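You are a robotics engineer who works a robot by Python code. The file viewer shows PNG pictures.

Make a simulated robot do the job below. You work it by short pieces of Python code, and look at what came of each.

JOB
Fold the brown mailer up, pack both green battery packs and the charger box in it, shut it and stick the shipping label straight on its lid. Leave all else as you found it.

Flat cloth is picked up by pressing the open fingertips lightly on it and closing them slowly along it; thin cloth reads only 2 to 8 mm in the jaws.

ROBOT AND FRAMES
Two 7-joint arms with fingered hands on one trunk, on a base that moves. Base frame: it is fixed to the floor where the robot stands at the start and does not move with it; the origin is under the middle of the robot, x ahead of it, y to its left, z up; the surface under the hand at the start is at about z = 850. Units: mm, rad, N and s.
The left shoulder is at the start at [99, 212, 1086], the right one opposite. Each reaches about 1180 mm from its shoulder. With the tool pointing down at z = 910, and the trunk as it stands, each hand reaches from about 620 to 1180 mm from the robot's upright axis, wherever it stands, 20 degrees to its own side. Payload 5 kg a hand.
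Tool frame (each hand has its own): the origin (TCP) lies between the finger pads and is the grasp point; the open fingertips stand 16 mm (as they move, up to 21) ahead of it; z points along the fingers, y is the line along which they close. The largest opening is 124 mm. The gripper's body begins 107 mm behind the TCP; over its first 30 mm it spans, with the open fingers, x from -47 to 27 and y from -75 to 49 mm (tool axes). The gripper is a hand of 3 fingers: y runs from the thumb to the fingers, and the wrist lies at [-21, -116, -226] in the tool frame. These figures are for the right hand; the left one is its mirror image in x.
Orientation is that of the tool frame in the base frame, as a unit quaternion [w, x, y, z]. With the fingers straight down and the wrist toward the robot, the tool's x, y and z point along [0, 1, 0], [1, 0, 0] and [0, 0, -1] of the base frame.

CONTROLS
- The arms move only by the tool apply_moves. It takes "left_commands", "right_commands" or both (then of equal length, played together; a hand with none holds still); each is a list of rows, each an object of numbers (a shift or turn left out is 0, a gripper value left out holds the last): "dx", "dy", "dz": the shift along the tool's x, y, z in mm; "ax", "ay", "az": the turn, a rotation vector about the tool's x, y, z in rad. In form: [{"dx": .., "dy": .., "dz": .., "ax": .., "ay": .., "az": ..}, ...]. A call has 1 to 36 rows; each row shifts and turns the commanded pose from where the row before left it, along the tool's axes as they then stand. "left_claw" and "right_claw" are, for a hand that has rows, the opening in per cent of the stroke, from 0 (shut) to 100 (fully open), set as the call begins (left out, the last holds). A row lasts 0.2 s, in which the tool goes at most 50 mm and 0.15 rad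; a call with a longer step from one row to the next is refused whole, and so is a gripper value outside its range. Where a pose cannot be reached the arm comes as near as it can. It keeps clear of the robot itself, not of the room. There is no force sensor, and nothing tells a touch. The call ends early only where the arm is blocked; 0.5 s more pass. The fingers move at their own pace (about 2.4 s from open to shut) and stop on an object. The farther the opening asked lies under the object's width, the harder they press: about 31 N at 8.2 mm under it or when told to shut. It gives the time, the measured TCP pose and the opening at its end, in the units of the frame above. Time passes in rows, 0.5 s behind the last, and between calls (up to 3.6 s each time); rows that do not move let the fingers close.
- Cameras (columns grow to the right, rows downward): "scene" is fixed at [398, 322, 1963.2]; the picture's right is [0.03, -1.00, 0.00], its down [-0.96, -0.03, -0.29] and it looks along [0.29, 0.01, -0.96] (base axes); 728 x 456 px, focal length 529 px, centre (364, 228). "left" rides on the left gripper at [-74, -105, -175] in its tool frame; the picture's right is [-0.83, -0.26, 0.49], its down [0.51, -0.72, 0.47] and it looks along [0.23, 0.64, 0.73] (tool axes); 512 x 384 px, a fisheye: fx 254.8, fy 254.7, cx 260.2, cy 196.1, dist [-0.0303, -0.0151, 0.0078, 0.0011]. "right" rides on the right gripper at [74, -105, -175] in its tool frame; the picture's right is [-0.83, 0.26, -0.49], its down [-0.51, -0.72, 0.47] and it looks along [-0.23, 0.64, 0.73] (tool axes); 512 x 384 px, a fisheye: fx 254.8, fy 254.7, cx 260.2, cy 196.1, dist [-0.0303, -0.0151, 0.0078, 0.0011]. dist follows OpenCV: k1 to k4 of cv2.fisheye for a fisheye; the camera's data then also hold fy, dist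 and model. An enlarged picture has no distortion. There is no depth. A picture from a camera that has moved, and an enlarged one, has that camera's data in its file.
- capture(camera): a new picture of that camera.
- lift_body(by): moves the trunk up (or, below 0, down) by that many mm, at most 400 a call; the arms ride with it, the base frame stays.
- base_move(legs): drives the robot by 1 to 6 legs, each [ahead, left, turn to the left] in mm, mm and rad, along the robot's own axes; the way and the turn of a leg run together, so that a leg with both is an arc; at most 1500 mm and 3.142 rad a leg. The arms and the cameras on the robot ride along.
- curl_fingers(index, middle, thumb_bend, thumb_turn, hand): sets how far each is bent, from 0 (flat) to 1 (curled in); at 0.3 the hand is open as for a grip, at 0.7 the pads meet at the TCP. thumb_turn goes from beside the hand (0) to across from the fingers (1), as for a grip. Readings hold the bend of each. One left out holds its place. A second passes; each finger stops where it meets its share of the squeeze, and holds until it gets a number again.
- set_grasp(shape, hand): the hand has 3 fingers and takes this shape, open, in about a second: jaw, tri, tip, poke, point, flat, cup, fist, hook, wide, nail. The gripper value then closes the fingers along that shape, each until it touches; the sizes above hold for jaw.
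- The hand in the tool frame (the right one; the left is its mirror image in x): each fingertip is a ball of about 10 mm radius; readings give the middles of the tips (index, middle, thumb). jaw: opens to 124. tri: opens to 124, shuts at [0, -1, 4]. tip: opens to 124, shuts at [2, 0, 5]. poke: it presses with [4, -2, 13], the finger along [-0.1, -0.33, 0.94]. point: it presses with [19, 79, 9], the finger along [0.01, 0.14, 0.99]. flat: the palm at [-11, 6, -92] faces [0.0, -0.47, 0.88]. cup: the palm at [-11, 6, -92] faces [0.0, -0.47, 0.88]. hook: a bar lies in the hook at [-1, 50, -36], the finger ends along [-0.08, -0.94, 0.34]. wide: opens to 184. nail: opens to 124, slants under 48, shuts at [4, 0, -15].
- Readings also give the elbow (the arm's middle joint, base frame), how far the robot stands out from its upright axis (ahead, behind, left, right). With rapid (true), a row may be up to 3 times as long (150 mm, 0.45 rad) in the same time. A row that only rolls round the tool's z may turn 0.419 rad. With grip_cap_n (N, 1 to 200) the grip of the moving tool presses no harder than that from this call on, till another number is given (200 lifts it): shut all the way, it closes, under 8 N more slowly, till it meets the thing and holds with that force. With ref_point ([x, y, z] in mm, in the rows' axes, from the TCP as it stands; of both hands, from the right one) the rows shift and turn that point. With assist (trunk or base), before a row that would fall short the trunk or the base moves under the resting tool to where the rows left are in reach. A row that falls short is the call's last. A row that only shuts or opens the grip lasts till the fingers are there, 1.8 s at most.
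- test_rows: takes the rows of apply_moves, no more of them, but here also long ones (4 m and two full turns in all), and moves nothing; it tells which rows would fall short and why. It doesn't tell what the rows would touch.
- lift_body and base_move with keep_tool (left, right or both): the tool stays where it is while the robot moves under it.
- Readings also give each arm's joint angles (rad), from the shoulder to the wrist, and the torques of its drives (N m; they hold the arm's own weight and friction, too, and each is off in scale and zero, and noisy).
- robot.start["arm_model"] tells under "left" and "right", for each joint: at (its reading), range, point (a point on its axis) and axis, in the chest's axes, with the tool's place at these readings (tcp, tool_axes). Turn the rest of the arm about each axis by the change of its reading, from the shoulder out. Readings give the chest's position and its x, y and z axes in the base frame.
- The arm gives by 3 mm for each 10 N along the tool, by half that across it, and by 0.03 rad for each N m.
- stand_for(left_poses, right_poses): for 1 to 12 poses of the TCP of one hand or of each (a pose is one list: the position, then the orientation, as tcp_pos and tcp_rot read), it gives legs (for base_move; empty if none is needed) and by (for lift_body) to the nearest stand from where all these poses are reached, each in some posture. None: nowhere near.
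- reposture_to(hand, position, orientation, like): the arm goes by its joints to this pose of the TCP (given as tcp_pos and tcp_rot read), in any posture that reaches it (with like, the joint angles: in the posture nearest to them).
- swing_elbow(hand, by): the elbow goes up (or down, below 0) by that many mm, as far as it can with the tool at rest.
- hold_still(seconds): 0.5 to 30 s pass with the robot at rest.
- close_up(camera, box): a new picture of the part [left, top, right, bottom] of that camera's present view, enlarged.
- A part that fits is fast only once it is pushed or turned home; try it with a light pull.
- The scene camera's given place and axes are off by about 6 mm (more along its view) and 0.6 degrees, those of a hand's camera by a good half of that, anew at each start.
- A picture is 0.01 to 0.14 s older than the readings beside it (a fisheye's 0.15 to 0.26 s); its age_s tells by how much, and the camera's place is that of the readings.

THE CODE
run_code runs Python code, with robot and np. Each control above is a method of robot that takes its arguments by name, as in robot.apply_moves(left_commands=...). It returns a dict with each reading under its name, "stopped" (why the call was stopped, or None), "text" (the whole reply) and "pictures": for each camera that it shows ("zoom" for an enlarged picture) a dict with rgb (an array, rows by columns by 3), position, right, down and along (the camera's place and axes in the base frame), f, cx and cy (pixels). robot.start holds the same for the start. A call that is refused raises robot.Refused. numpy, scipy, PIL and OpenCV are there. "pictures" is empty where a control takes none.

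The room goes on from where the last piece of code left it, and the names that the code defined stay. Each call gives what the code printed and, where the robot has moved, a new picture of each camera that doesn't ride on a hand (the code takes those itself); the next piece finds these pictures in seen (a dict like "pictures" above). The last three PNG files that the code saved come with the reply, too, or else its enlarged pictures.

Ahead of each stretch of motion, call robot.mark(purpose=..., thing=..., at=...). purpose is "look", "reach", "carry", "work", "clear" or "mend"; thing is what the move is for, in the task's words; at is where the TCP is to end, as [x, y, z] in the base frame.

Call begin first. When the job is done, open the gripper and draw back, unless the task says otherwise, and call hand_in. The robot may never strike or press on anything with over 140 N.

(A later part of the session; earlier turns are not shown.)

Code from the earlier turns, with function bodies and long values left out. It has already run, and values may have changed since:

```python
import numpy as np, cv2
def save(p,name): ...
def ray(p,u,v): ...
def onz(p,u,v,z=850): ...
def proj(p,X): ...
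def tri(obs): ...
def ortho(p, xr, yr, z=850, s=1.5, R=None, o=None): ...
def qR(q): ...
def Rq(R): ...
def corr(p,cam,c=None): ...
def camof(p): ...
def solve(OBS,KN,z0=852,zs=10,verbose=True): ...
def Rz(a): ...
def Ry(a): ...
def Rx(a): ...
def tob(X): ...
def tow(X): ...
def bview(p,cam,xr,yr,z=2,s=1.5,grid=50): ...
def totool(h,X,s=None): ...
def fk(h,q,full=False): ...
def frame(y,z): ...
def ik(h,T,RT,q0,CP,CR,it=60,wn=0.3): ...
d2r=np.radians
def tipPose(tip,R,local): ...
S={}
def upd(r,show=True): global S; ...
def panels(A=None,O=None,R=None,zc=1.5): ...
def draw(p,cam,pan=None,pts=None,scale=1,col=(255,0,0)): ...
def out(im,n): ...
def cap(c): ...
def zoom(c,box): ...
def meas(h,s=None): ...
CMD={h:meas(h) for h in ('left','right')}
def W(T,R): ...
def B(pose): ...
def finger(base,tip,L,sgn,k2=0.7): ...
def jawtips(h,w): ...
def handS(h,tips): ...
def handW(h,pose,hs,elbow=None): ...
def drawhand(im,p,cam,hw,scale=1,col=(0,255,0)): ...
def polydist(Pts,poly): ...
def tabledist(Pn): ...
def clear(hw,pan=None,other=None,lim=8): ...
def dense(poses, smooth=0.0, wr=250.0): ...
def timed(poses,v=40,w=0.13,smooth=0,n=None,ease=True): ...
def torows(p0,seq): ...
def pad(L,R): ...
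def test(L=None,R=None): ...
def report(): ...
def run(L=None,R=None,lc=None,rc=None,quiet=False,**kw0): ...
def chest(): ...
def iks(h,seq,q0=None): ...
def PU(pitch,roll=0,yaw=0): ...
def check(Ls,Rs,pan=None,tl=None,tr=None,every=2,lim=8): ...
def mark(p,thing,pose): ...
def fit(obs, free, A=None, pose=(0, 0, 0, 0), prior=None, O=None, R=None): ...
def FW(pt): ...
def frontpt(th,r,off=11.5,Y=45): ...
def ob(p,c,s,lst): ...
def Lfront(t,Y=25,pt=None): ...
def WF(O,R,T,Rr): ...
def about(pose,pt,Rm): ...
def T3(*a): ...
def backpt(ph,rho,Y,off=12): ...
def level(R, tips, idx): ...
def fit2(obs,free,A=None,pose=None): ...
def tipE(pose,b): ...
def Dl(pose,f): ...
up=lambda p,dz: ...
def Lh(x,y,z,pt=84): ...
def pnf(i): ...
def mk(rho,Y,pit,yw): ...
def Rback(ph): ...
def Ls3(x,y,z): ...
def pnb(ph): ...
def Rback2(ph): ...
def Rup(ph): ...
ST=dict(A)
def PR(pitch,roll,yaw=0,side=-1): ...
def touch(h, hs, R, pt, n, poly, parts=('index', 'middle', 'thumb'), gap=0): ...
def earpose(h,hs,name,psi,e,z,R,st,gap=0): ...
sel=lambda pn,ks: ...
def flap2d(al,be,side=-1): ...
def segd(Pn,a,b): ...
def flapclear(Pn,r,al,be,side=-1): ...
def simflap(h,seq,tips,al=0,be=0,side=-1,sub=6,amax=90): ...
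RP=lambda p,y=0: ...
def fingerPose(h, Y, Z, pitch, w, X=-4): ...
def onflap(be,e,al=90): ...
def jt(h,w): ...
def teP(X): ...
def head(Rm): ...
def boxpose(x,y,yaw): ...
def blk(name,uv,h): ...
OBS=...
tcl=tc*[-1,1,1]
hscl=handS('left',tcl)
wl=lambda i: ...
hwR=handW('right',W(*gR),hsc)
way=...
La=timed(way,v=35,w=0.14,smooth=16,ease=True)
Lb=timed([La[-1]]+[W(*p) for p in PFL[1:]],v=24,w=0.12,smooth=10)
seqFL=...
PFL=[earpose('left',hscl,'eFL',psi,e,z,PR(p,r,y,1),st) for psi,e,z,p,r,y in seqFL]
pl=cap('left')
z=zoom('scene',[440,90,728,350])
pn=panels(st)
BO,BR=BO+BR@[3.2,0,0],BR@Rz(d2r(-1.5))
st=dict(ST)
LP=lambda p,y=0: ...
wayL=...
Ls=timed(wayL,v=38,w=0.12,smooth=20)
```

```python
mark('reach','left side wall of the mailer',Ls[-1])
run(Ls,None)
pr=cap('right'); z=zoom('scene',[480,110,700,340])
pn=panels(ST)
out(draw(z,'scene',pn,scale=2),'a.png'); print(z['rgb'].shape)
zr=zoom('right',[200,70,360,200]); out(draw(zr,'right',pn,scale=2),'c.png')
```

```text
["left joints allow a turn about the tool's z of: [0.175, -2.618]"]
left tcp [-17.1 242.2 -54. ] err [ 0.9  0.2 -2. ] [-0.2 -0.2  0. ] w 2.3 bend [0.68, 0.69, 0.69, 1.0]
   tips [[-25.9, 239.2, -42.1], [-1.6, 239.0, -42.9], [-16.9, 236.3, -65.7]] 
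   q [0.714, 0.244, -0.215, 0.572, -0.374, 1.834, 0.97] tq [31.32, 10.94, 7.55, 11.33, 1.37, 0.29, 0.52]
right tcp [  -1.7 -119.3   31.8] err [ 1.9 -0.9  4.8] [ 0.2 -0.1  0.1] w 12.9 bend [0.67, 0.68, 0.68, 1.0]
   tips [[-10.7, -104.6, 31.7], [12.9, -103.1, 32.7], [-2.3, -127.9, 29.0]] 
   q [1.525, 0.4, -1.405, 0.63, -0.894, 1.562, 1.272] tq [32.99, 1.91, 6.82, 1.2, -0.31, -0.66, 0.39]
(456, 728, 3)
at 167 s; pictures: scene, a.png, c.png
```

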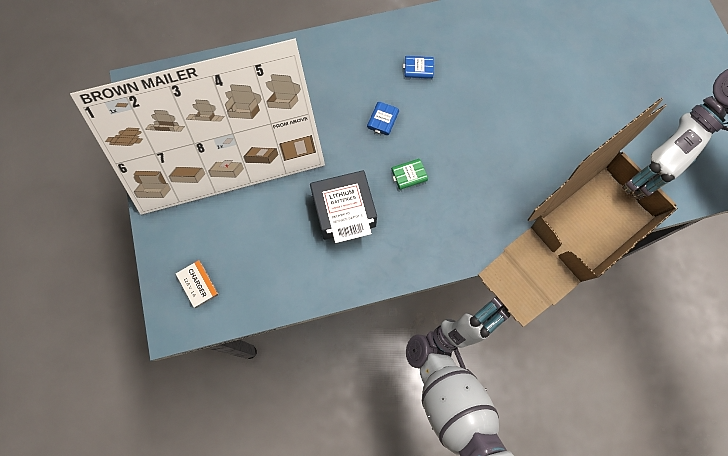

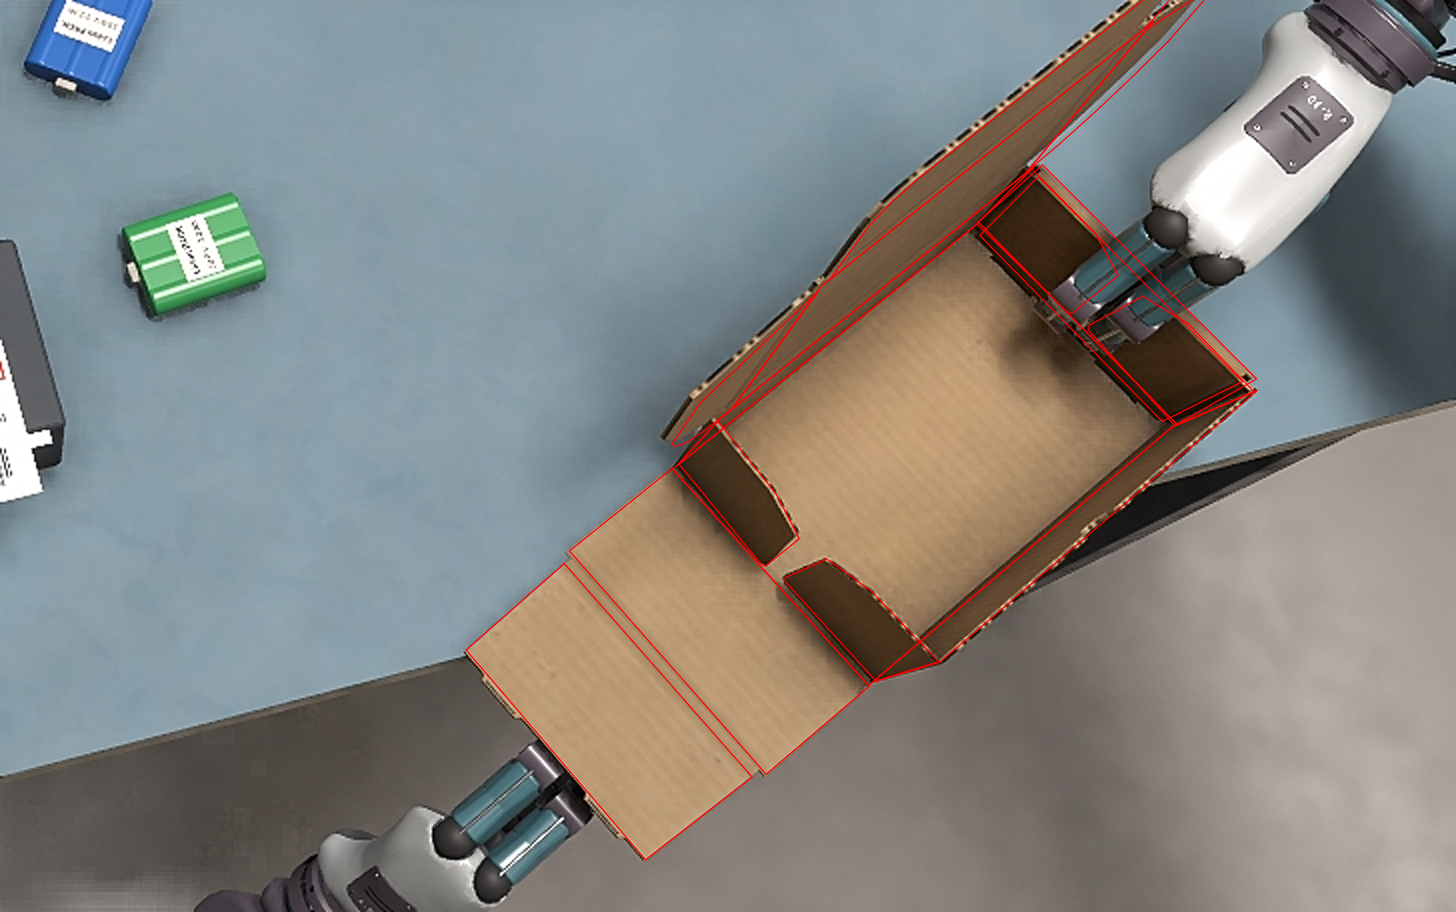

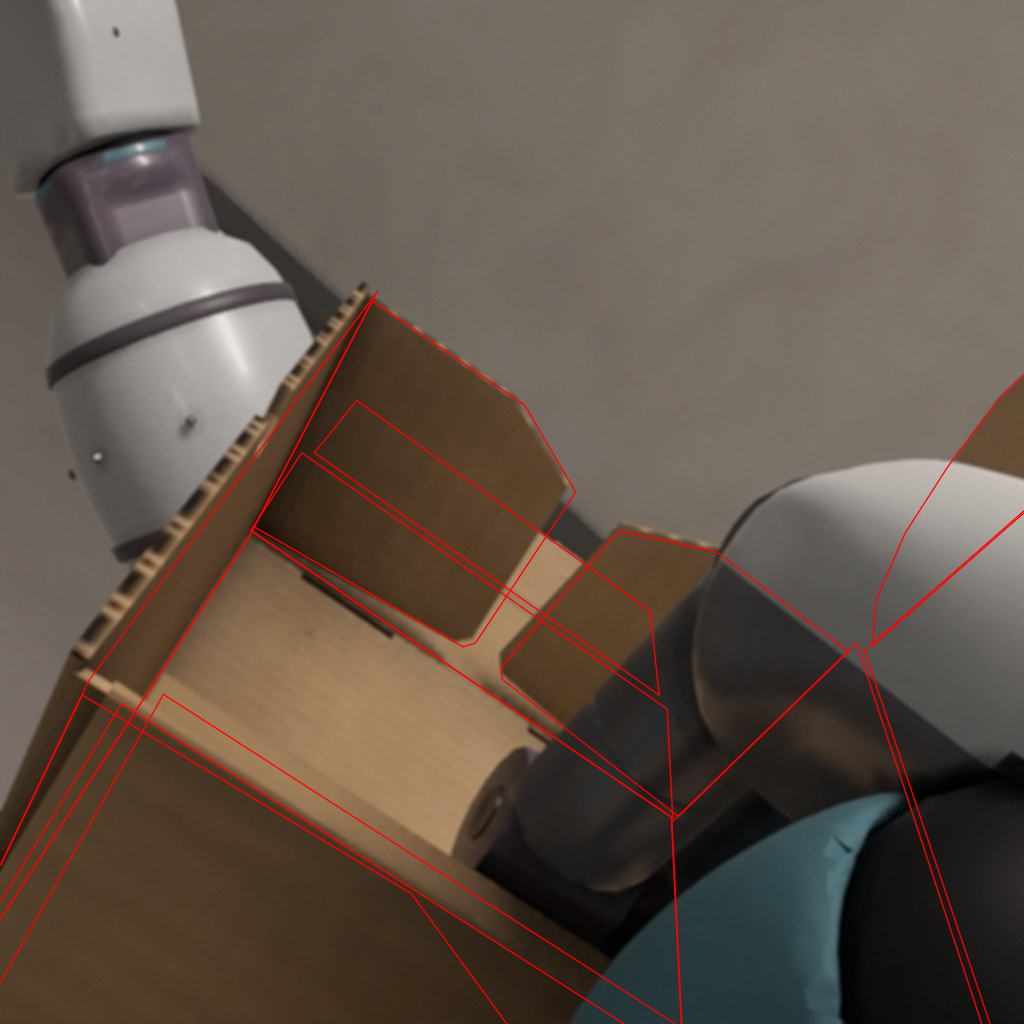

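```python
wayA=[CMD['left'],W([-17,236,-10],LP(-10)),W([-14,224,24],LP(-6)),W([-10,200,57],LP(2)),W([-6,168,85],LP(14))]
LA=timed(wayA,v=22,w=0.1,smooth=10)
mark('work','left side wall of the mailer',LA[-1])
run(LA,None)
st=dict(ST); st.update(oL=71,iL=7,front=85)
pn=panels(st)
z=zoom('scene',[480,110,700,340]); out(draw(z,'scene',pn,scale=2),'a.png')
zr=zoom('right',[200,50,380,200]); out(draw(zr,'right',pn,scale=2),'c.png')
pl=cap('left'); out(draw(pl,'left',pn,scale=2),'b.png')
```

```text
["left joints allow a turn about the tool's z of: [6.283, -4.712]"]
left tcp [ -5.4 166.4  83.7] err [ 0.6 -1.6 -1.3] [-0.2 -0.3 -0.1] w 2.7 bend [0.68, 0.69, 0.69, 1.0]
   tips [[-14.3, 158.9, 93.3], [10.0, 159.0, 92.6], [-5.2, 165.8, 70.6]] 
   q [0.571, 0.456, -0.304, 1.391, -0.579, 1.072, 1.292] tq [29.55, 14.14, 14.77, 14.62, 2.05, 0.18, 0.5]
right tcp [  -3.2 -122.7   30.9] err [ 0.4 -4.3  3.9] [ 0.3  0.  -0.1] w 11.5 bend [0.7, 0.7, 0.68, 1.0]
   tips [[-12.5, -110.5, 31.4], [11.1, -110.1, 33.2], [-3.6, -133.4, 25.3]] 
   q [1.525, 0.4, -1.403, 0.625, -0.89, 1.566, 1.269] tq [33.38, -4.7, 7.9, 4.5, 0.72, -0.45, 0.43]
at 170 s; pictures: scene, a.png, c.png, b.png
```

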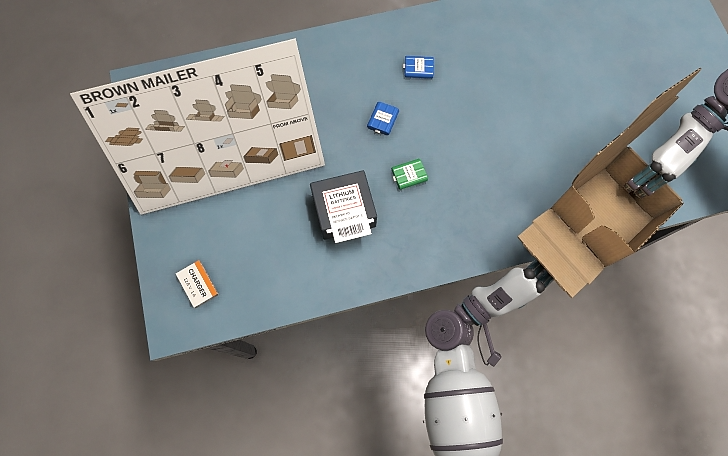

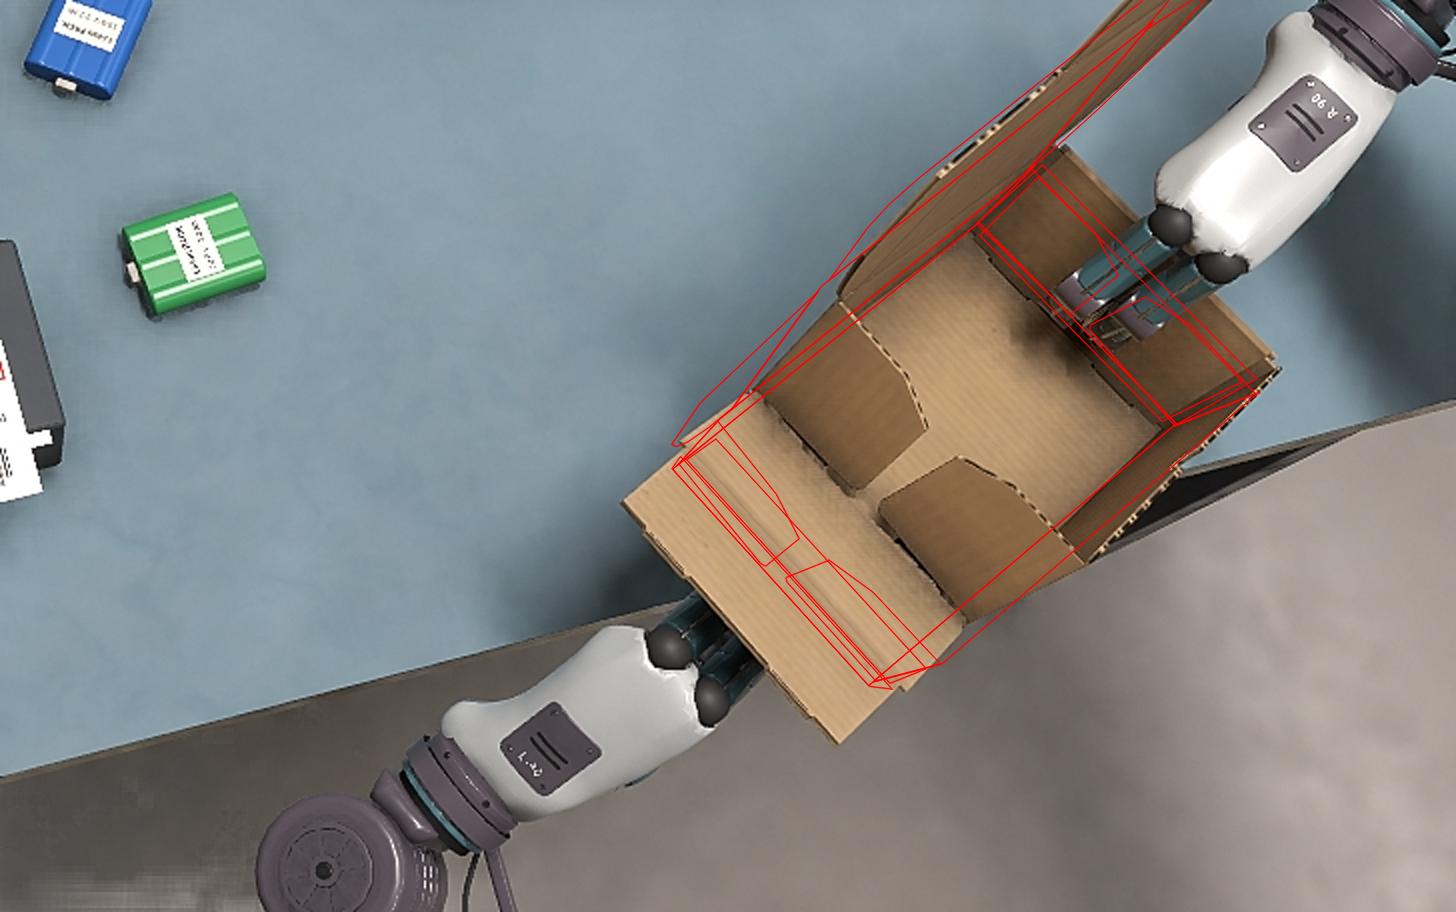

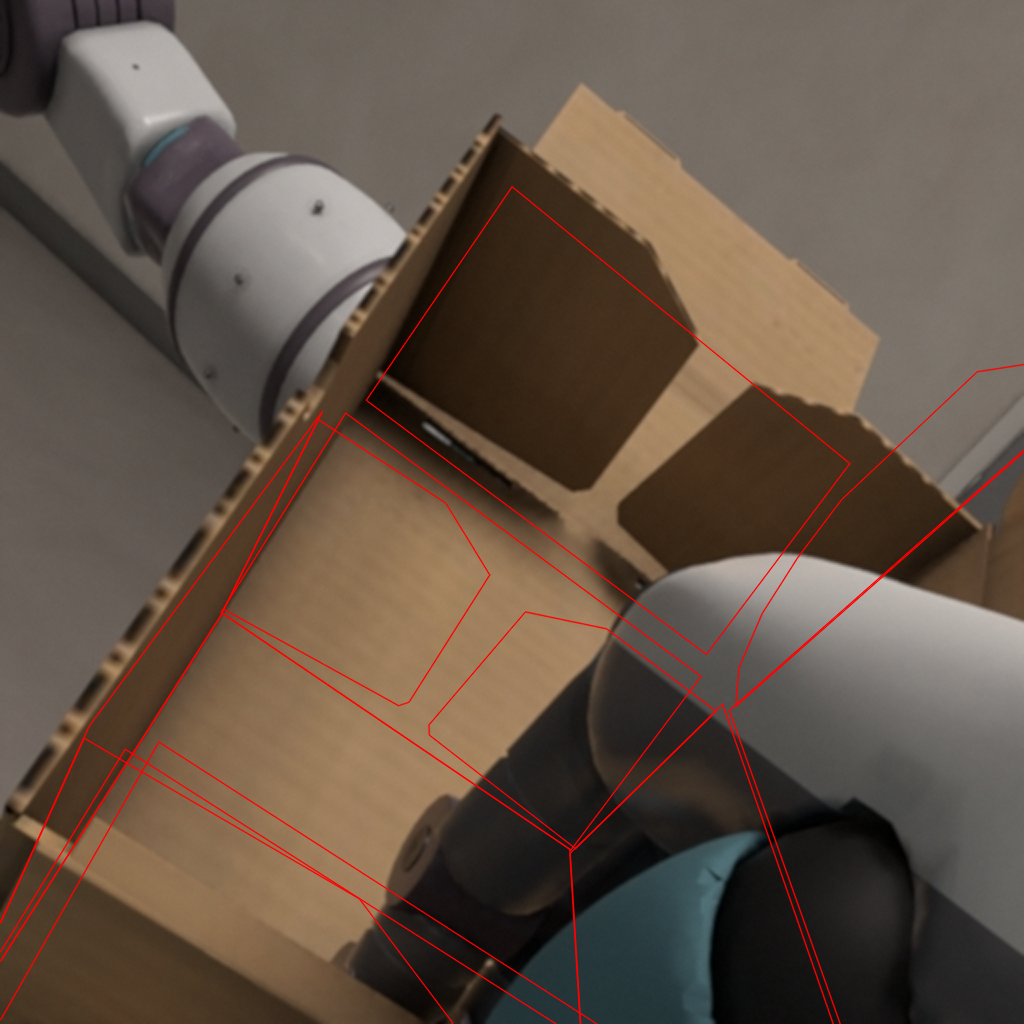

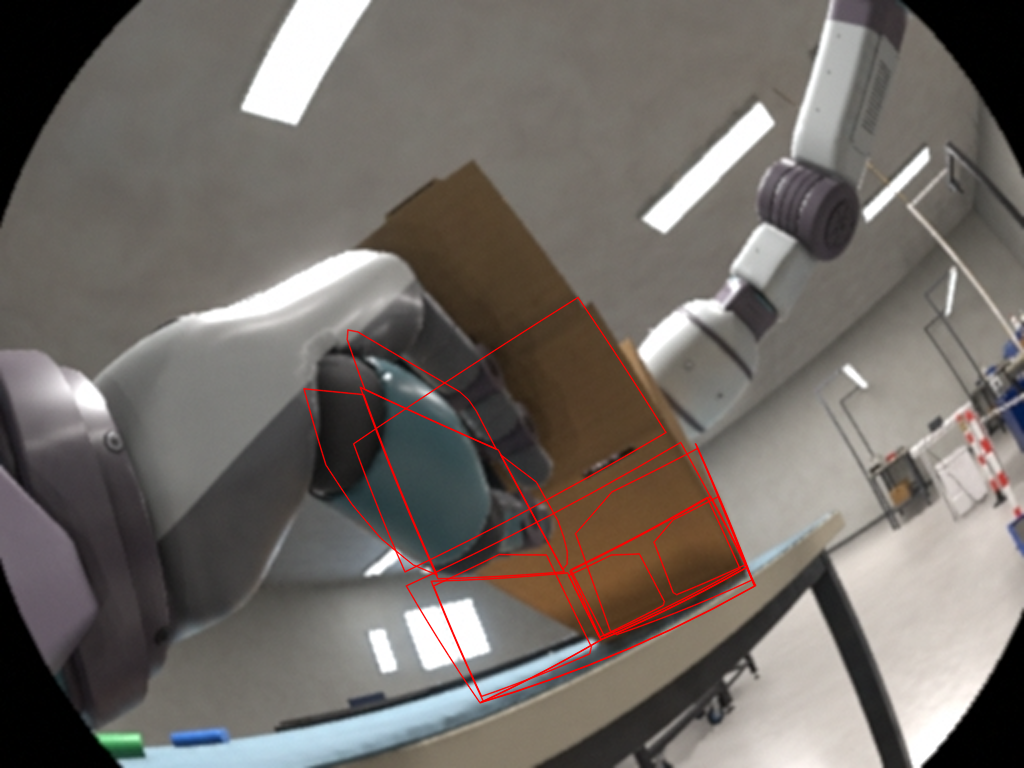

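```python
obs=ob(z,'scene',2,[('iL',2,623,502),('iL',3,838,743),('oL',2,681,442),('oL',3,904,690),('front',2,1087,563),('front',3,1280,368),('bottom',3,964,625),('bottom',2,752,393),('back',2,841,303),('oR',2,1062,146),('oR',3,1277,355)])
obs+=ob(zr,'right',2,[('iL',3,582,86),('iL',2,878,338),('front',2,497,120),('front',3,14,808),('back',2,985,527)])
obs+=ob(pl,'left',2,[('iL',3,473,161),('bottom',0,749,568)])
At,Ot,Rt=fit2(obs,['x','y','z','yaw','roll','pitch','front','back','oL','iL'],{**ST,'oL':25},dict(roll=20,z=40))
out(draw(z,'scene',panels(At,Ot,Rt),scale=2),'a.png')
print(tob(panels(At,Ot,Rt)['bottom']).round(1)); print(tob(panels(At,Ot,Rt)['oL']).round(1)); print(tob(panels(At,Ot,Rt)['iL']).round(1))
print(clear(handW('right',meas('right'),handS('right',S['right_fingertips'])),panels(At,Ot,Rt),lim=12))
print(clear(handW('left',meas('left'),handS('left',S['left_fingertips'])),panels(At,Ot,Rt),lim=12))
```

```text
{'x': 1.3, 'y': -3.7, 'z': 47.0, 'yaw': -0.3, 'roll': 23.9, 'pitch': 0.4, 'front': 84.6, 'back': 87.6, 'oL': 8.7, 'iL': 5.3} res [0.7 1.3 0.4 1.  1.  0.9 1.2 1.8 0.9 1.7 0.3 1.2 3.2 1.5 4.6 1.9 0.3 2.4]
[[ -76.5 -114.5   -0.3]
 [  77.5 -115.2   -1.2]
 [  79.2  106.    96.9]
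 [ -74.8  106.7   97.9]]
[[-75.3 106.7  97.9]
 [ 79.7 106.   96.9]
 [ 80.2 170.9 138.4]
 [-74.8 171.6 139.3]]
[[-71.2 177.3 143.3]
 [ 76.8 176.6 142.4]
 [ 74.3 235.4 188.2]
 [-67.7 236.1 189. ]]
index-eFR:5 index_tip-eFR:2 middle_tip-eFR:11 thumb-eFR:1 thumb_tip-eFR:-1 middle-eBR:7 middle_tip-eBR:3 thumb-eBR:5 thumb_tip-eBR:3 index-oR:8 index_tip-oR:5 middle-oR:10 middle_tip-oR:7 thumb-oR:-3 thumb_tip-oR:-5 index-iR:1 index_tip-iR:-2 middle-iR:3 middle_tip-iR:-0 thumb-iR:4 thumb_tip-iR:2
at 170 s; pictures: a.png
```

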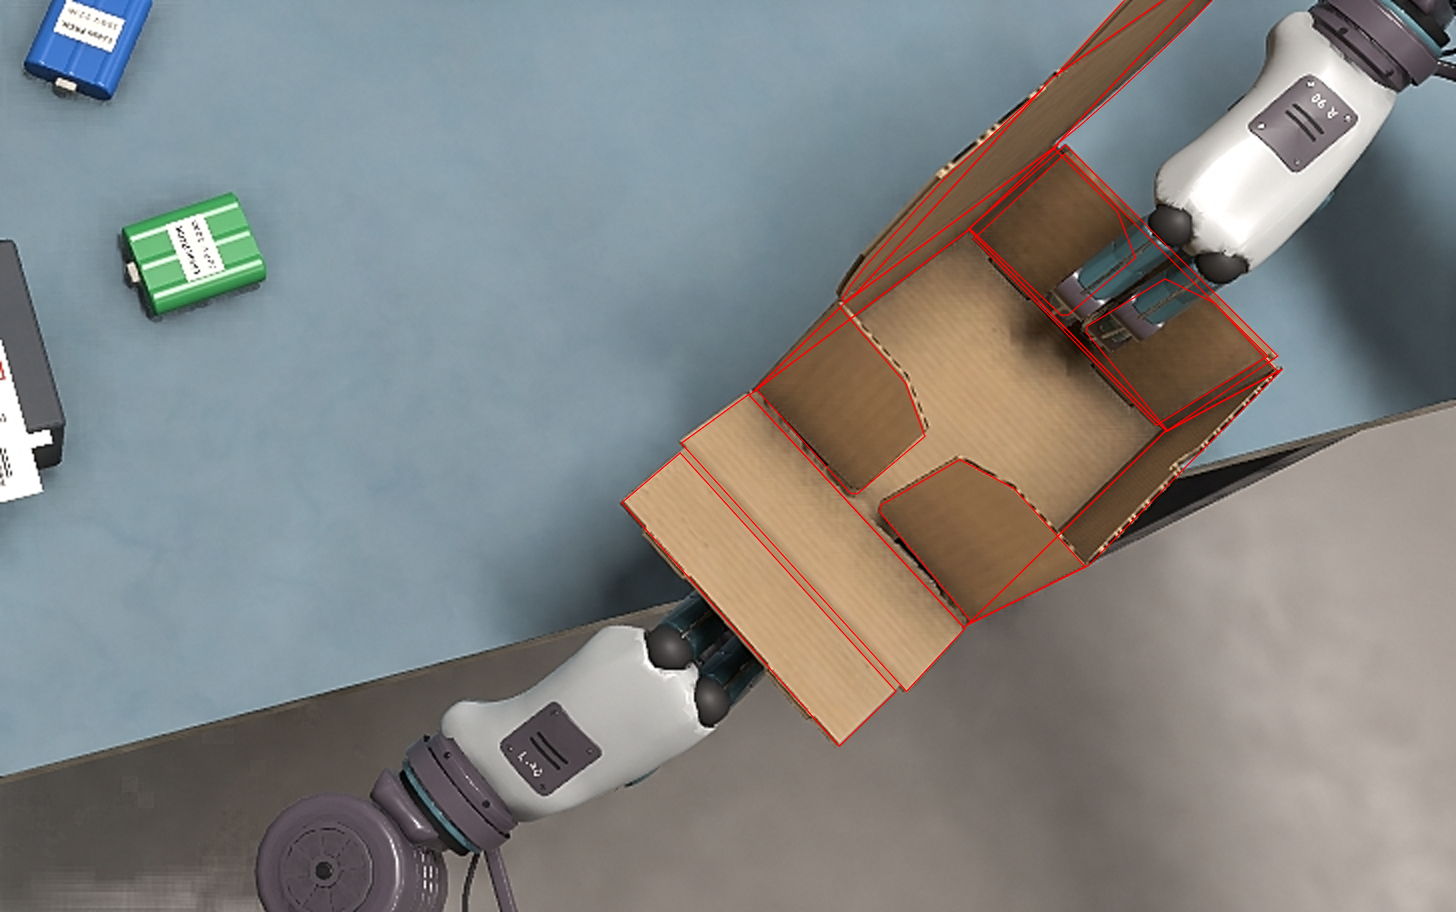

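```python
def tilted(roll,al=0,be=0):
    Rm=BR@Rz(d2r(-0.3))@Rx(d2r(roll)); piv=tow([0.5,-116.3,0]); return panels({**At,'oL':al,'iL':be},piv+Rm@np.array([0,122.5,0]),Rm)
def thumbPose(h,Y,Z,pitch,w,X=-3):
    side=-1 if h=='right' else 1
    Rm=PR(pitch,180,0,side); tp=jt(h,w); T=np.array([0,Y*(-side),Z])-Rm@tp[2]; T[0]=X
    return T,Rm
KT=[(-133,27,75,20,24),(-137,28,75,30,20),(-140,28,75,40,17),(-141,28,75,50,17),(-142,27,75,60,17),(-143,26,76,70,17),(-143,25,77,80,17),(-143,24,79,90,15),(-143,23,82,100,12),(-143,22,85,104,8),(-143,21,88,104,4),(-143,20,91,104,1),(-143,19,93,104,0),(-143,15,93,104,0)]
Rs=[W(*thumbPose('right',*k[:4])) for k in KT]
Q=iks('right',Rs)
for k,p,q in zip(KT,Rs,Q):
    tp=jt('right',k[3]); T_,R_=B(p)
    print(k,(T_+R_@tp[0]).round(0),round(q[2],2),clear(handW('right',p,handS('right',tp),q[3]),sel(tilted(k[4]),['bottom','oR','iR','front','back','lid','wR','flap']),lim=8))
test(None,Rs)
```

```text
(-133, 27, 75, 20, 24) [-11. -95.  36.] 0.49 thumb-oR:-4 thumb_tip-oR:-6 thumb-iR:3 thumb_tip-iR:1
(-137, 28, 75, 30, 20) [-11. -90.  39.] 0.49 thumb-oR:2 thumb_tip-oR:-0 thumb_tip-iR:7
(-140, 28, 75, 40, 17) [-11. -83.  42.] 0.49 thumb-oR:7 thumb_tip-oR:4
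(-141, 28, 75, 50, 17) [-11. -74.  44.] 0.5 thumb-oR:7 thumb_tip-oR:5
(-142, 27, 75, 60, 17) [-11. -66.  46.] 0.51 thumb_tip-oR:7
(-143, 26, 76, 70, 17) [-11. -57.  46.] 0.52 thumb_tip-oR:8
(-143, 25, 77, 80, 17) [-11. -47.  46.] 0.54 thumb-oR:5
(-143, 24, 79, 90, 15) [-11. -36.  43.] 0.57 middle_tip-bottom:8 thumb-oR:3
(-143, 23, 82, 100, 12) [-11. -25.  38.] 0.61 index_tip-bottom:5 middle_tip-bottom:5 thumb-oR:-0 thumb-iR:6
(-143, 22, 85, 104, 8) [-11. -21.  31.] 0.64 index_tip-bottom:5 middle_tip-bottom:4 thumb-oR:-1 thumb-iR:5
(-143, 21, 88, 104, 4) [-11. -21.  24.] 0.66 index_tip-bottom:4 middle-bottom:8 middle_tip-bottom:4 thumb-oR:1 thumb-iR:5
(-143, 20, 91, 104, 1) [-11. -21.  16.] 0.69 index_tip-table:6 middle_tip-table:6 index-bottom:6 index_tip-bottom:2 middle-bottom:6 middle_tip-bottom:1 thumb-oR:-1 thumb-iR:4
(-143, 19, 93, 104, 0) [-11. -21.  11.] 0.7 index-table:5 index_tip-table:1 middle-table:5 middle_tip-table:1 index-bottom:2 index_tip-bottom:-2 middle-bottom:2 middle_tip-bottom:-2 thumb-oR:-3 thumb-iR:3
(-143, 15, 93, 104, 0) [-11. -21.   7.] 0.7 index-table:1 index_tip-table:-3 middle-table:1 middle_tip-table:-3 thumb_tip-table:5 index-bottom:-2 index_tip-bottom:-6 middle-bottom:-2 middle_tip-bottom:-6 thumb-oR:-5 thumb-iR:0
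every row is in reach
right fingertips at the last pose, as now bent (base frame): [[801.0, -253.0, 860.0], [819.0, -238.0, 862.0], [822.0, -267.0, 861.0]]
at 170 s; pictures: scene
```

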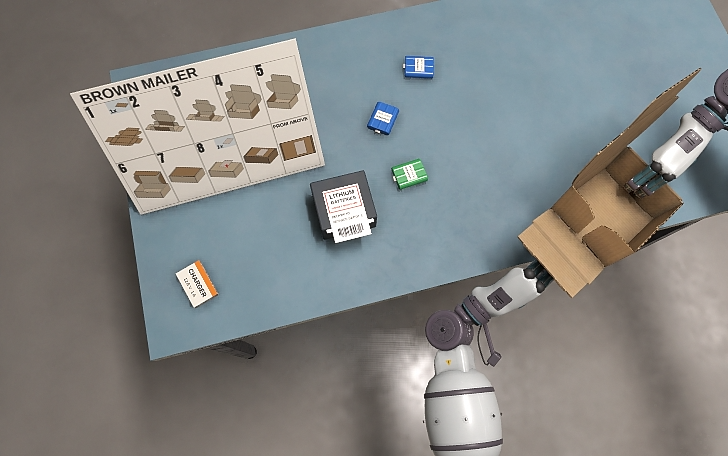

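```python
KT=[(-135,28,75,20),(-139,29,75,30),(-142,29,75,40),(-144,29,75,50),(-145,28,75,60),(-146,28,75,70),(-147,28,75,80),(-147,28,76,90),(-148,27,77,100),(-148,26,78,104)]
Rs=[W(*thumbPose('right',*k)) for k in KT]
mark('mend','brown mailer',Rs[-1])
run(None,Rs,rc=104/1.24)
pn=tilted(15,20,5)
z=zoom('scene',[480,110,700,340]); out(draw(z,'scene',pn,scale=2),'a.png')
pl=cap('left'); out(draw(pl,'left',pn,scale=2),'b.png')
pr=cap('right'); out(draw(pr,'right',pn,scale=2),'c.png')
```

```text
["right joints allow a turn about the tool's z of: [1.222, -4.712]"]
left tcp [ -5.4 167.2  84. ] err [ 0.6 -0.8 -1. ] [-0.5 -0.3 -0.4] w 2.7 bend [0.68, 0.69, 0.69, 1.0]
   tips [[-14.3, 159.8, 93.7], [10.0, 159.7, 92.9], [-5.2, 166.6, 70.9]] 
   q [0.571, 0.454, -0.302, 1.388, -0.578, 1.073, 1.288] tq [30.01, 13.52, 14.6, 14.2, 2.22, 0.18, 0.58]
right tcp [ -3.7 -92.   39.9] err [-0.7 -3.1 -1.7] [ 0.2 -0.   0.1] w 104.2 bend [0.36, 0.37, 0.36, 0.98]
   tips [[-12.2, -30.6, 48.3], [11.1, -31.4, 47.6], [-3.8, -153.0, 23.2]] 
   q [1.531, 0.464, -1.421, 0.838, -0.927, 1.442, 1.407] tq [37.21, -0.55, 13.72, 5.18, 1.39, -0.34, 0.56]
at 172 s; pictures: scene, a.png, b.png, c.png
```

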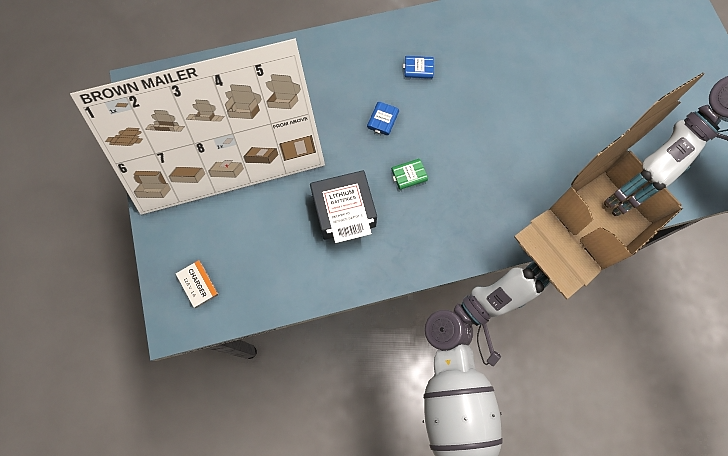

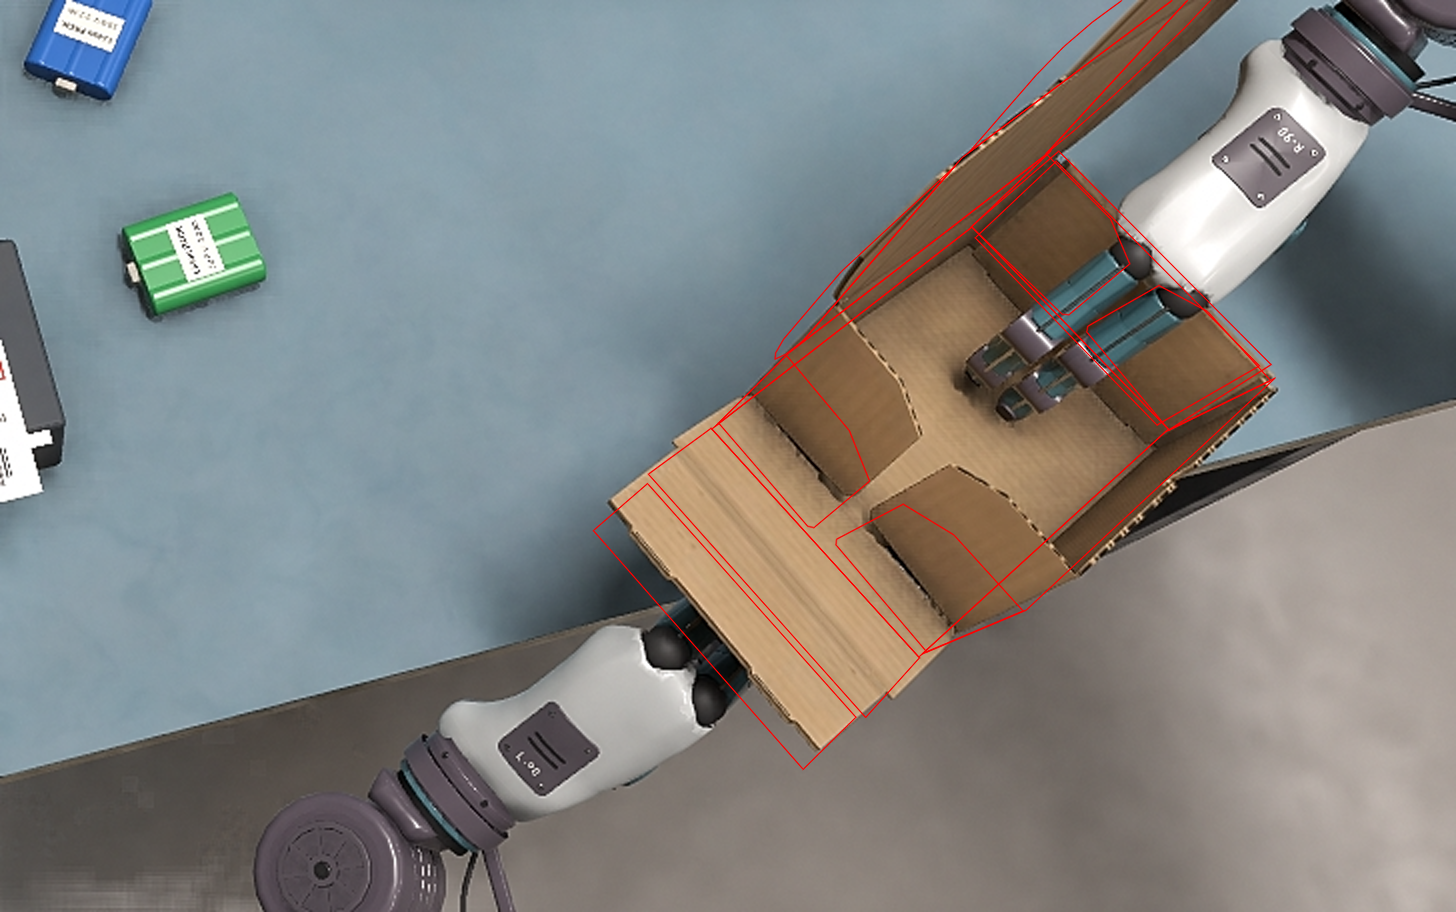

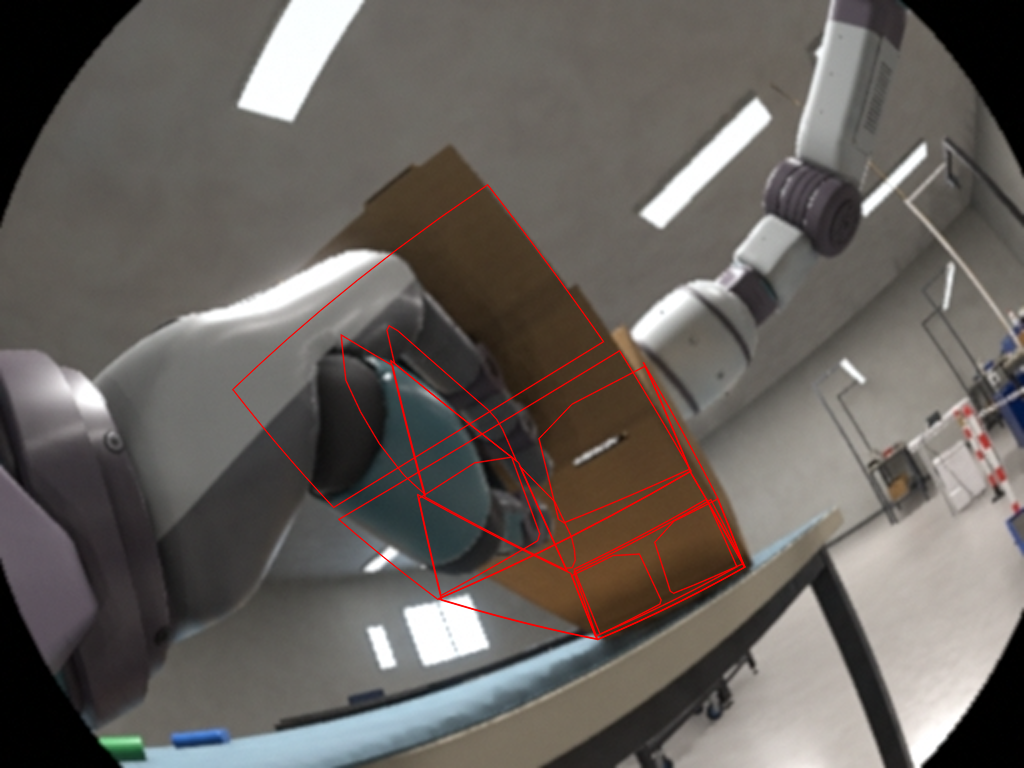

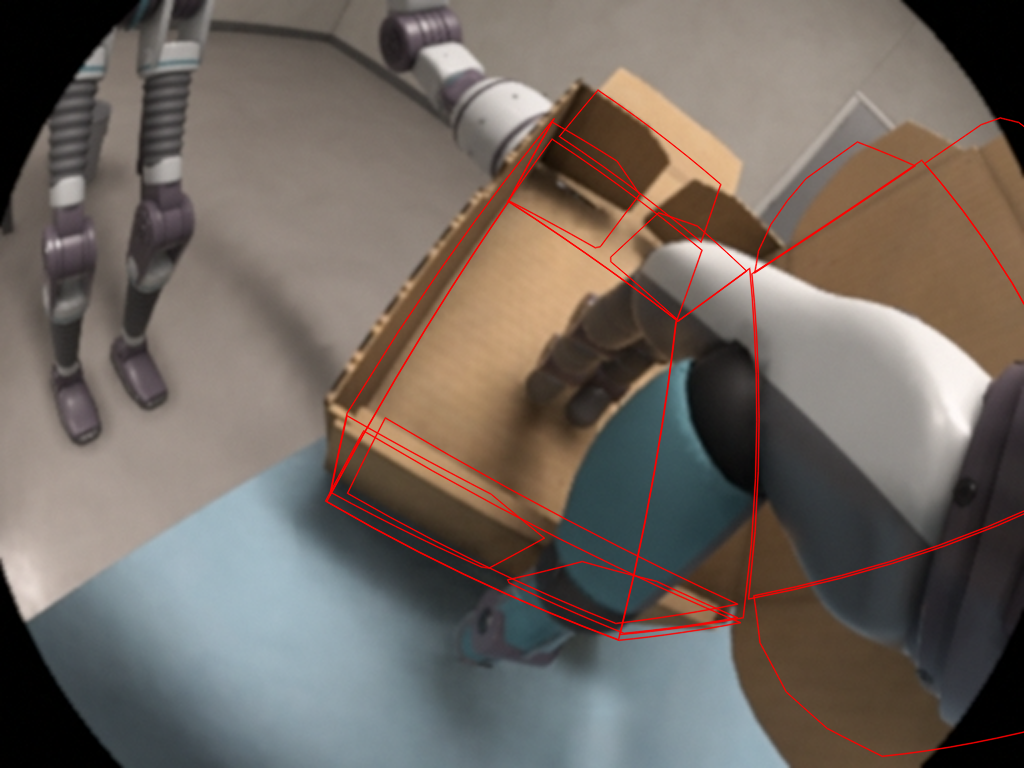

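```python
obs=ob(z,'scene',2,[('iL',2,608,503),('iL',3,820,750),('oL',2,672,443),('oL',3,891,697),('front',2,1078,573),('front',3,1276,388),('bottom',3,956,632),('bottom',2,748,397),('back',2,838,303),('oR',2,1064,160),('oR',3,1272,374)])
obs+=ob(pr,'right',2,[('iL',3,622,67),('iL',2,741,162),('front',2,581,80),('front',3,327,402)])
obs+=ob(pl,'left',2,[('iL',3,451,146)])
At,Ot,Rt=fit2(obs,['x','y','z','yaw','roll','pitch','front','back','oL','iL'],{**At},dict(roll=20,z=40))
pn=panels(At,Ot,Rt)
print(tob(pn['bottom']).round(1)); print(tob(pn['iL']).round(1))
print(clear(handW('right',meas('right'),handS('right',S['right_fingertips']),S['right_elbow']),sel(pn,['bottom','oR','wR','lid','flap','back','front']),lim=40))
print(clear(handW('left',meas('left'),handS('left',S['left_fingertips'])),pn,lim=40))
z2=zoom('scene',[560,20,728,240]); out(draw(z2,'scene',pn,scale=2),'a.png')
zl=zoom('left',[150,60,330,290]); out(draw(zl,'left',None,scale=2),'b.png')
zr=zoom('right',[200,220,440,384]); out(draw(zr,'right',None,scale=2),'c.png')
```

```text
{'x': -0.8, 'y': 4.6, 'z': 49.4, 'yaw': -1.7, 'roll': 25.0, 'pitch': 0.3, 'front': 84.5, 'back': 86.1, 'oL': 7.1, 'iL': 4.8} res [0.2 0.9 0.4 0.8 1.5 0.3 2.1 2.  0.2 0.8 0.3 0.2 3.8 1.4 4.4 0.7]
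[[ -81.3 -103.4   -0. ]
 [  72.6 -107.8   -0.9]
 [  79.6  111.3  101.5]
 [ -74.3  115.8  102.4]]
[[-69.  186.6 147.4]
 [ 78.9 182.3 146.5]
 [ 77.9 241.8 191.4]
 [-64.  246.  192.2]]
index_tip-table:38 middle_tip-table:38 thumb-table:18 thumb_tip-table:13 index-bottom:5 index_tip-bottom:1 middle-bottom:4 middle_tip-bottom:0 thumb-oR:3 thumb_tip-oR:21 flange-wR:38 wrist-wR:36 flange-lid:38 wrist-lid:36 wrist-flap:29
wrist-table:39 index-bottom:38 index_tip-bottom:35 middle-bottom:39 middle_tip-bottom:36 middle_tip-eBL:40 index-oL:13 index_tip-oL:20 middle-oL:15 middle_tip-oL:21 index-iL:13 middle-iL:14 palm-iL:27
at 172 s; pictures: a.png, b.png, c.png
```

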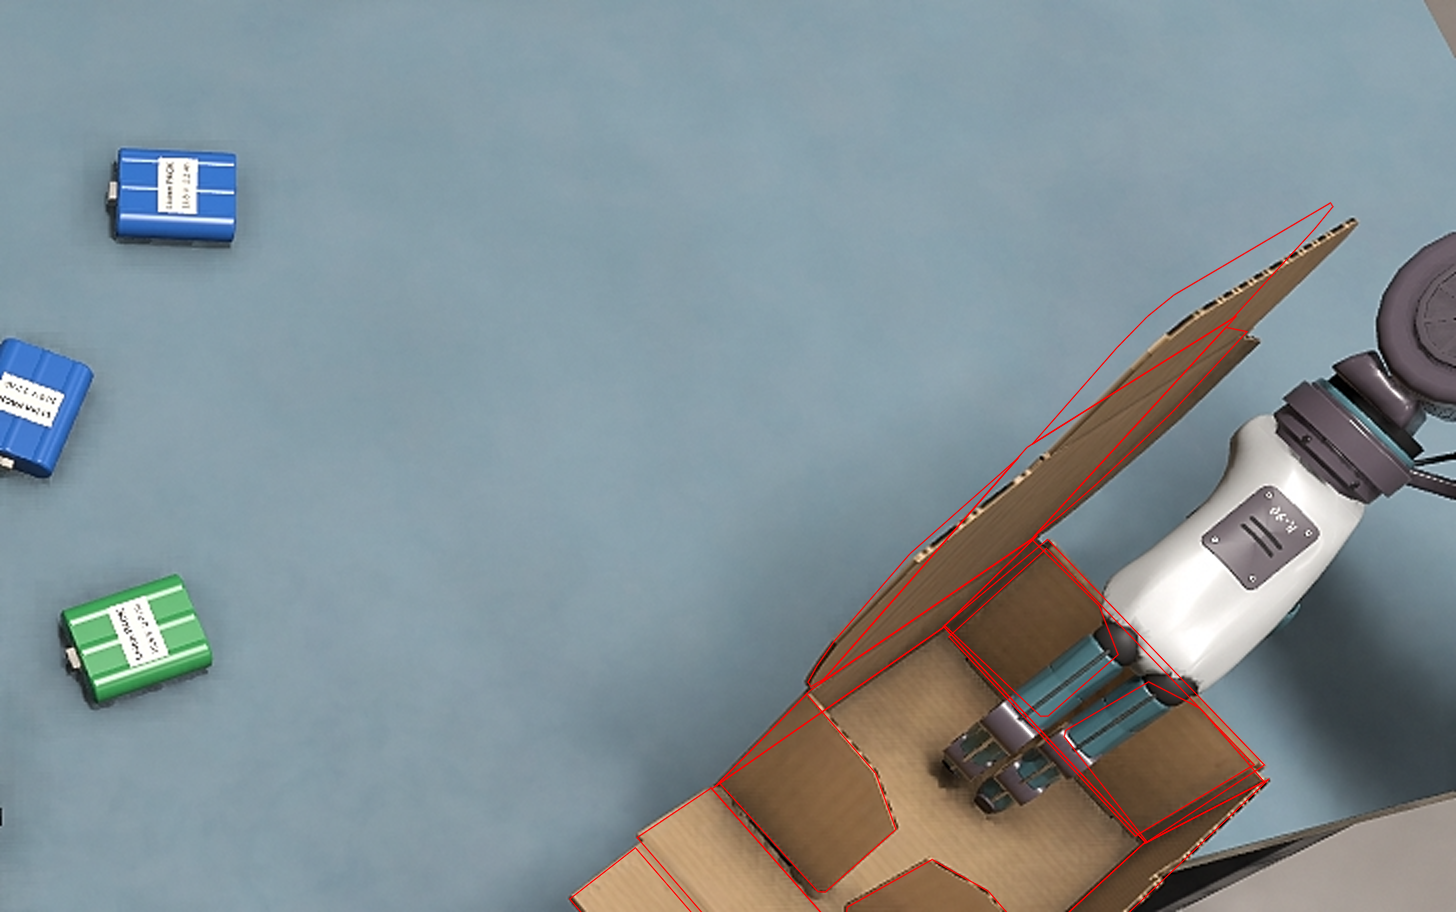

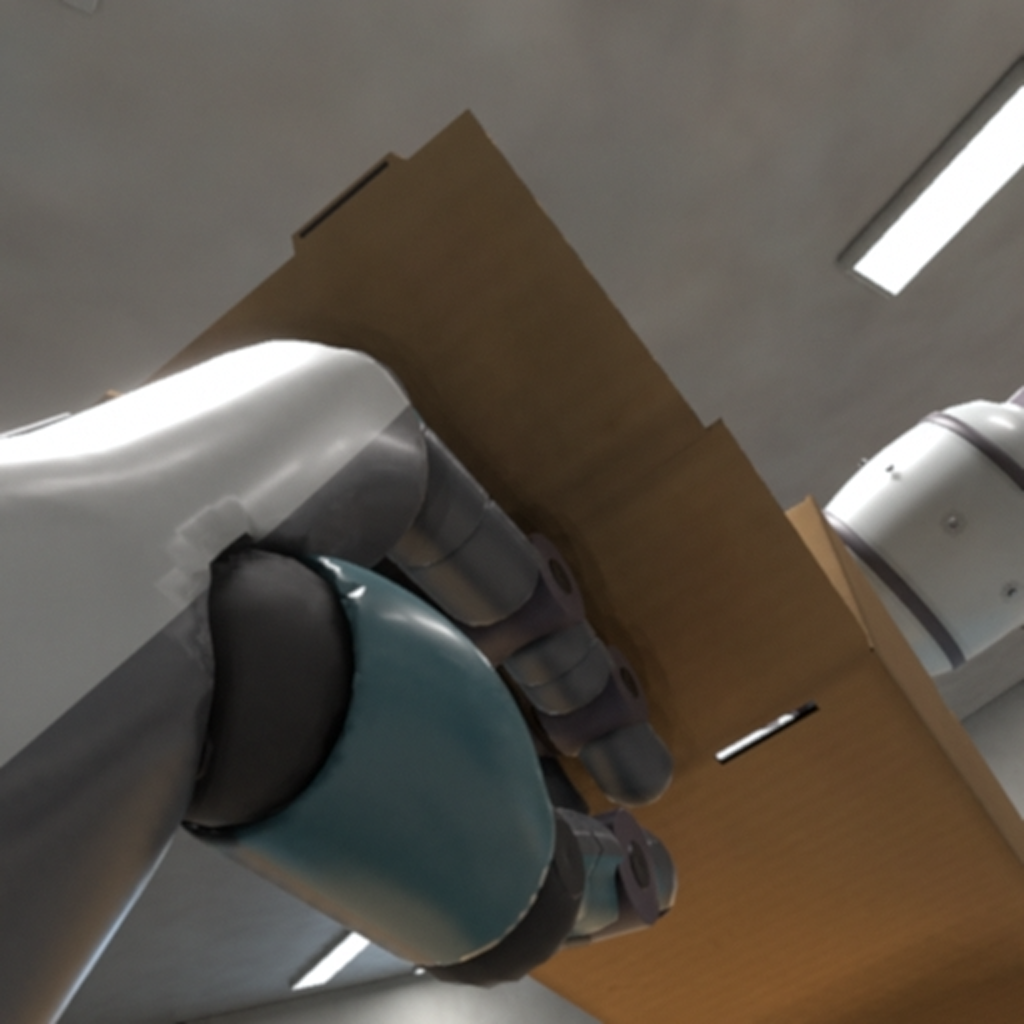

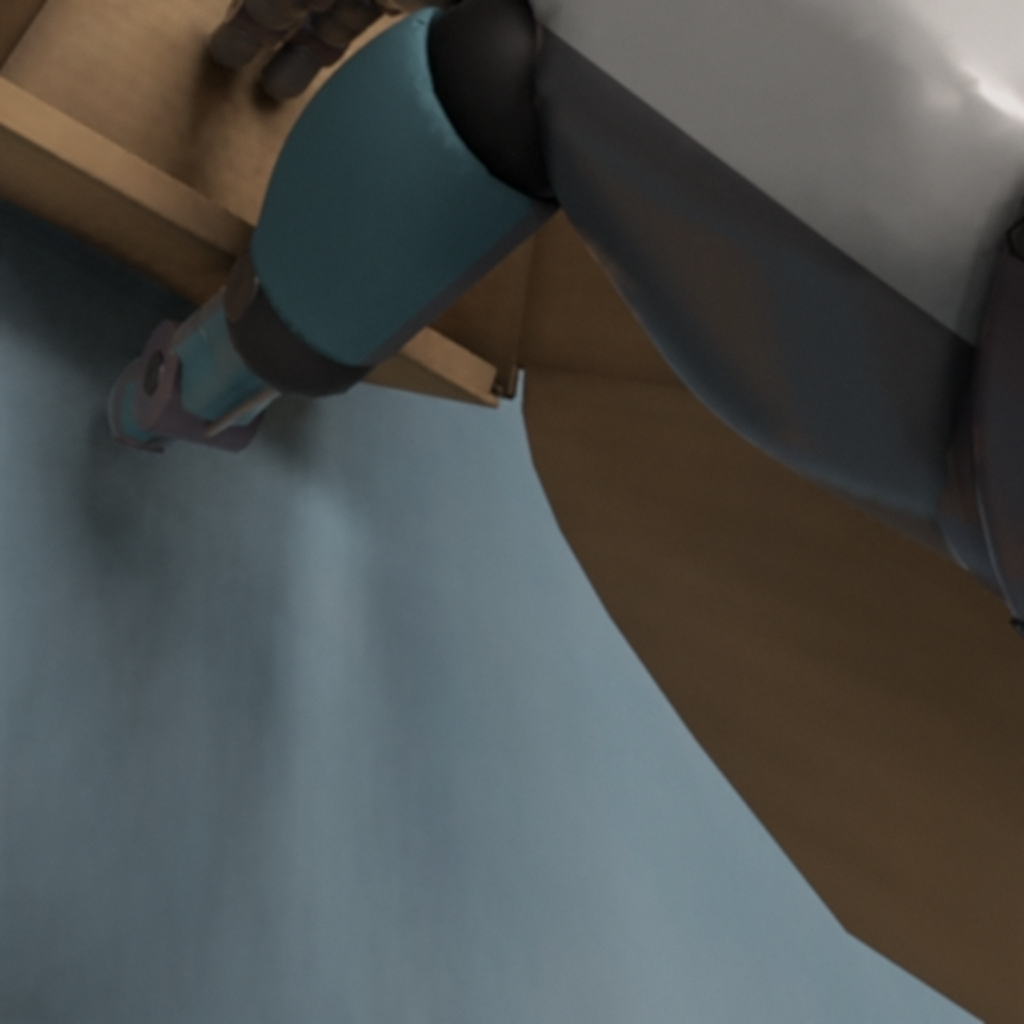

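```python
KF=[(-25,44,80),(-22,37,83),(-19,29,86),(-17,21,89),(-15,14,92),(-14,9,93),(-14,6,93)]
Rs=[W(*fingerPose('right',Y,Z,p,104,X=-4)) for Y,Z,p in KF]
mark('work','left side wall of the mailer',Rs[-1])
run(None,Rs)
BOs,BRs=BO.copy(),BR.copy()
BO,BR=BO+BR@[-1,14,0],BR@Rz(d2r(-1.7))
ST.update(front=85,back=86); st=dict(ST); st.update(oL=78,iL=10)
pn=panels(st)
z=zoom('scene',[480,110,700,340]); out(draw(z,'scene',pn,scale=2),'a.png')
pl=cap('left'); out(draw(pl,'left',pn,scale=2),'b.png')
pr=cap('right'); out(draw(pr,'right',pn,scale=2),'c.png')
```

```text
["right joints allow a turn about the tool's z of: [1.047, -4.887]"]
left tcp [ -5.8 168.   82.6] err [ 0.2 -0.  -2.4] [-0.4 -0.2 -0.3] w 2.4 bend [0.69, 0.69, 0.69, 1.0]
   tips [[-14.7, 160.5, 92.3], [9.3, 160.3, 92.0], [-5.7, 167.3, 69.5]] 
   q [0.571, 0.454, -0.304, 1.388, -0.578, 1.075, 1.29] tq [29.66, 14.87, 13.52, 14.18, 1.99, 0.15, 0.59]
right tcp [ -4.  -76.5  19.7] err [ 0.  -1.3  5.7] [ 1.3 -0.3 -0.2] w 103.9 bend [0.38, 0.34, 0.37, 0.98]
   tips [[-12.4, -18.1, 13.2], [11.8, -9.8, 14.2], [-4.7, -136.3, 17.2]] 
   q [1.576, 0.476, -1.532, 1.007, -1.108, 1.292, 1.571] tq [29.4, -1.93, 8.4, 3.3, -0.33, -0.66, 0.56]
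at 174 s; pictures: scene, a.png, b.png, c.png
```

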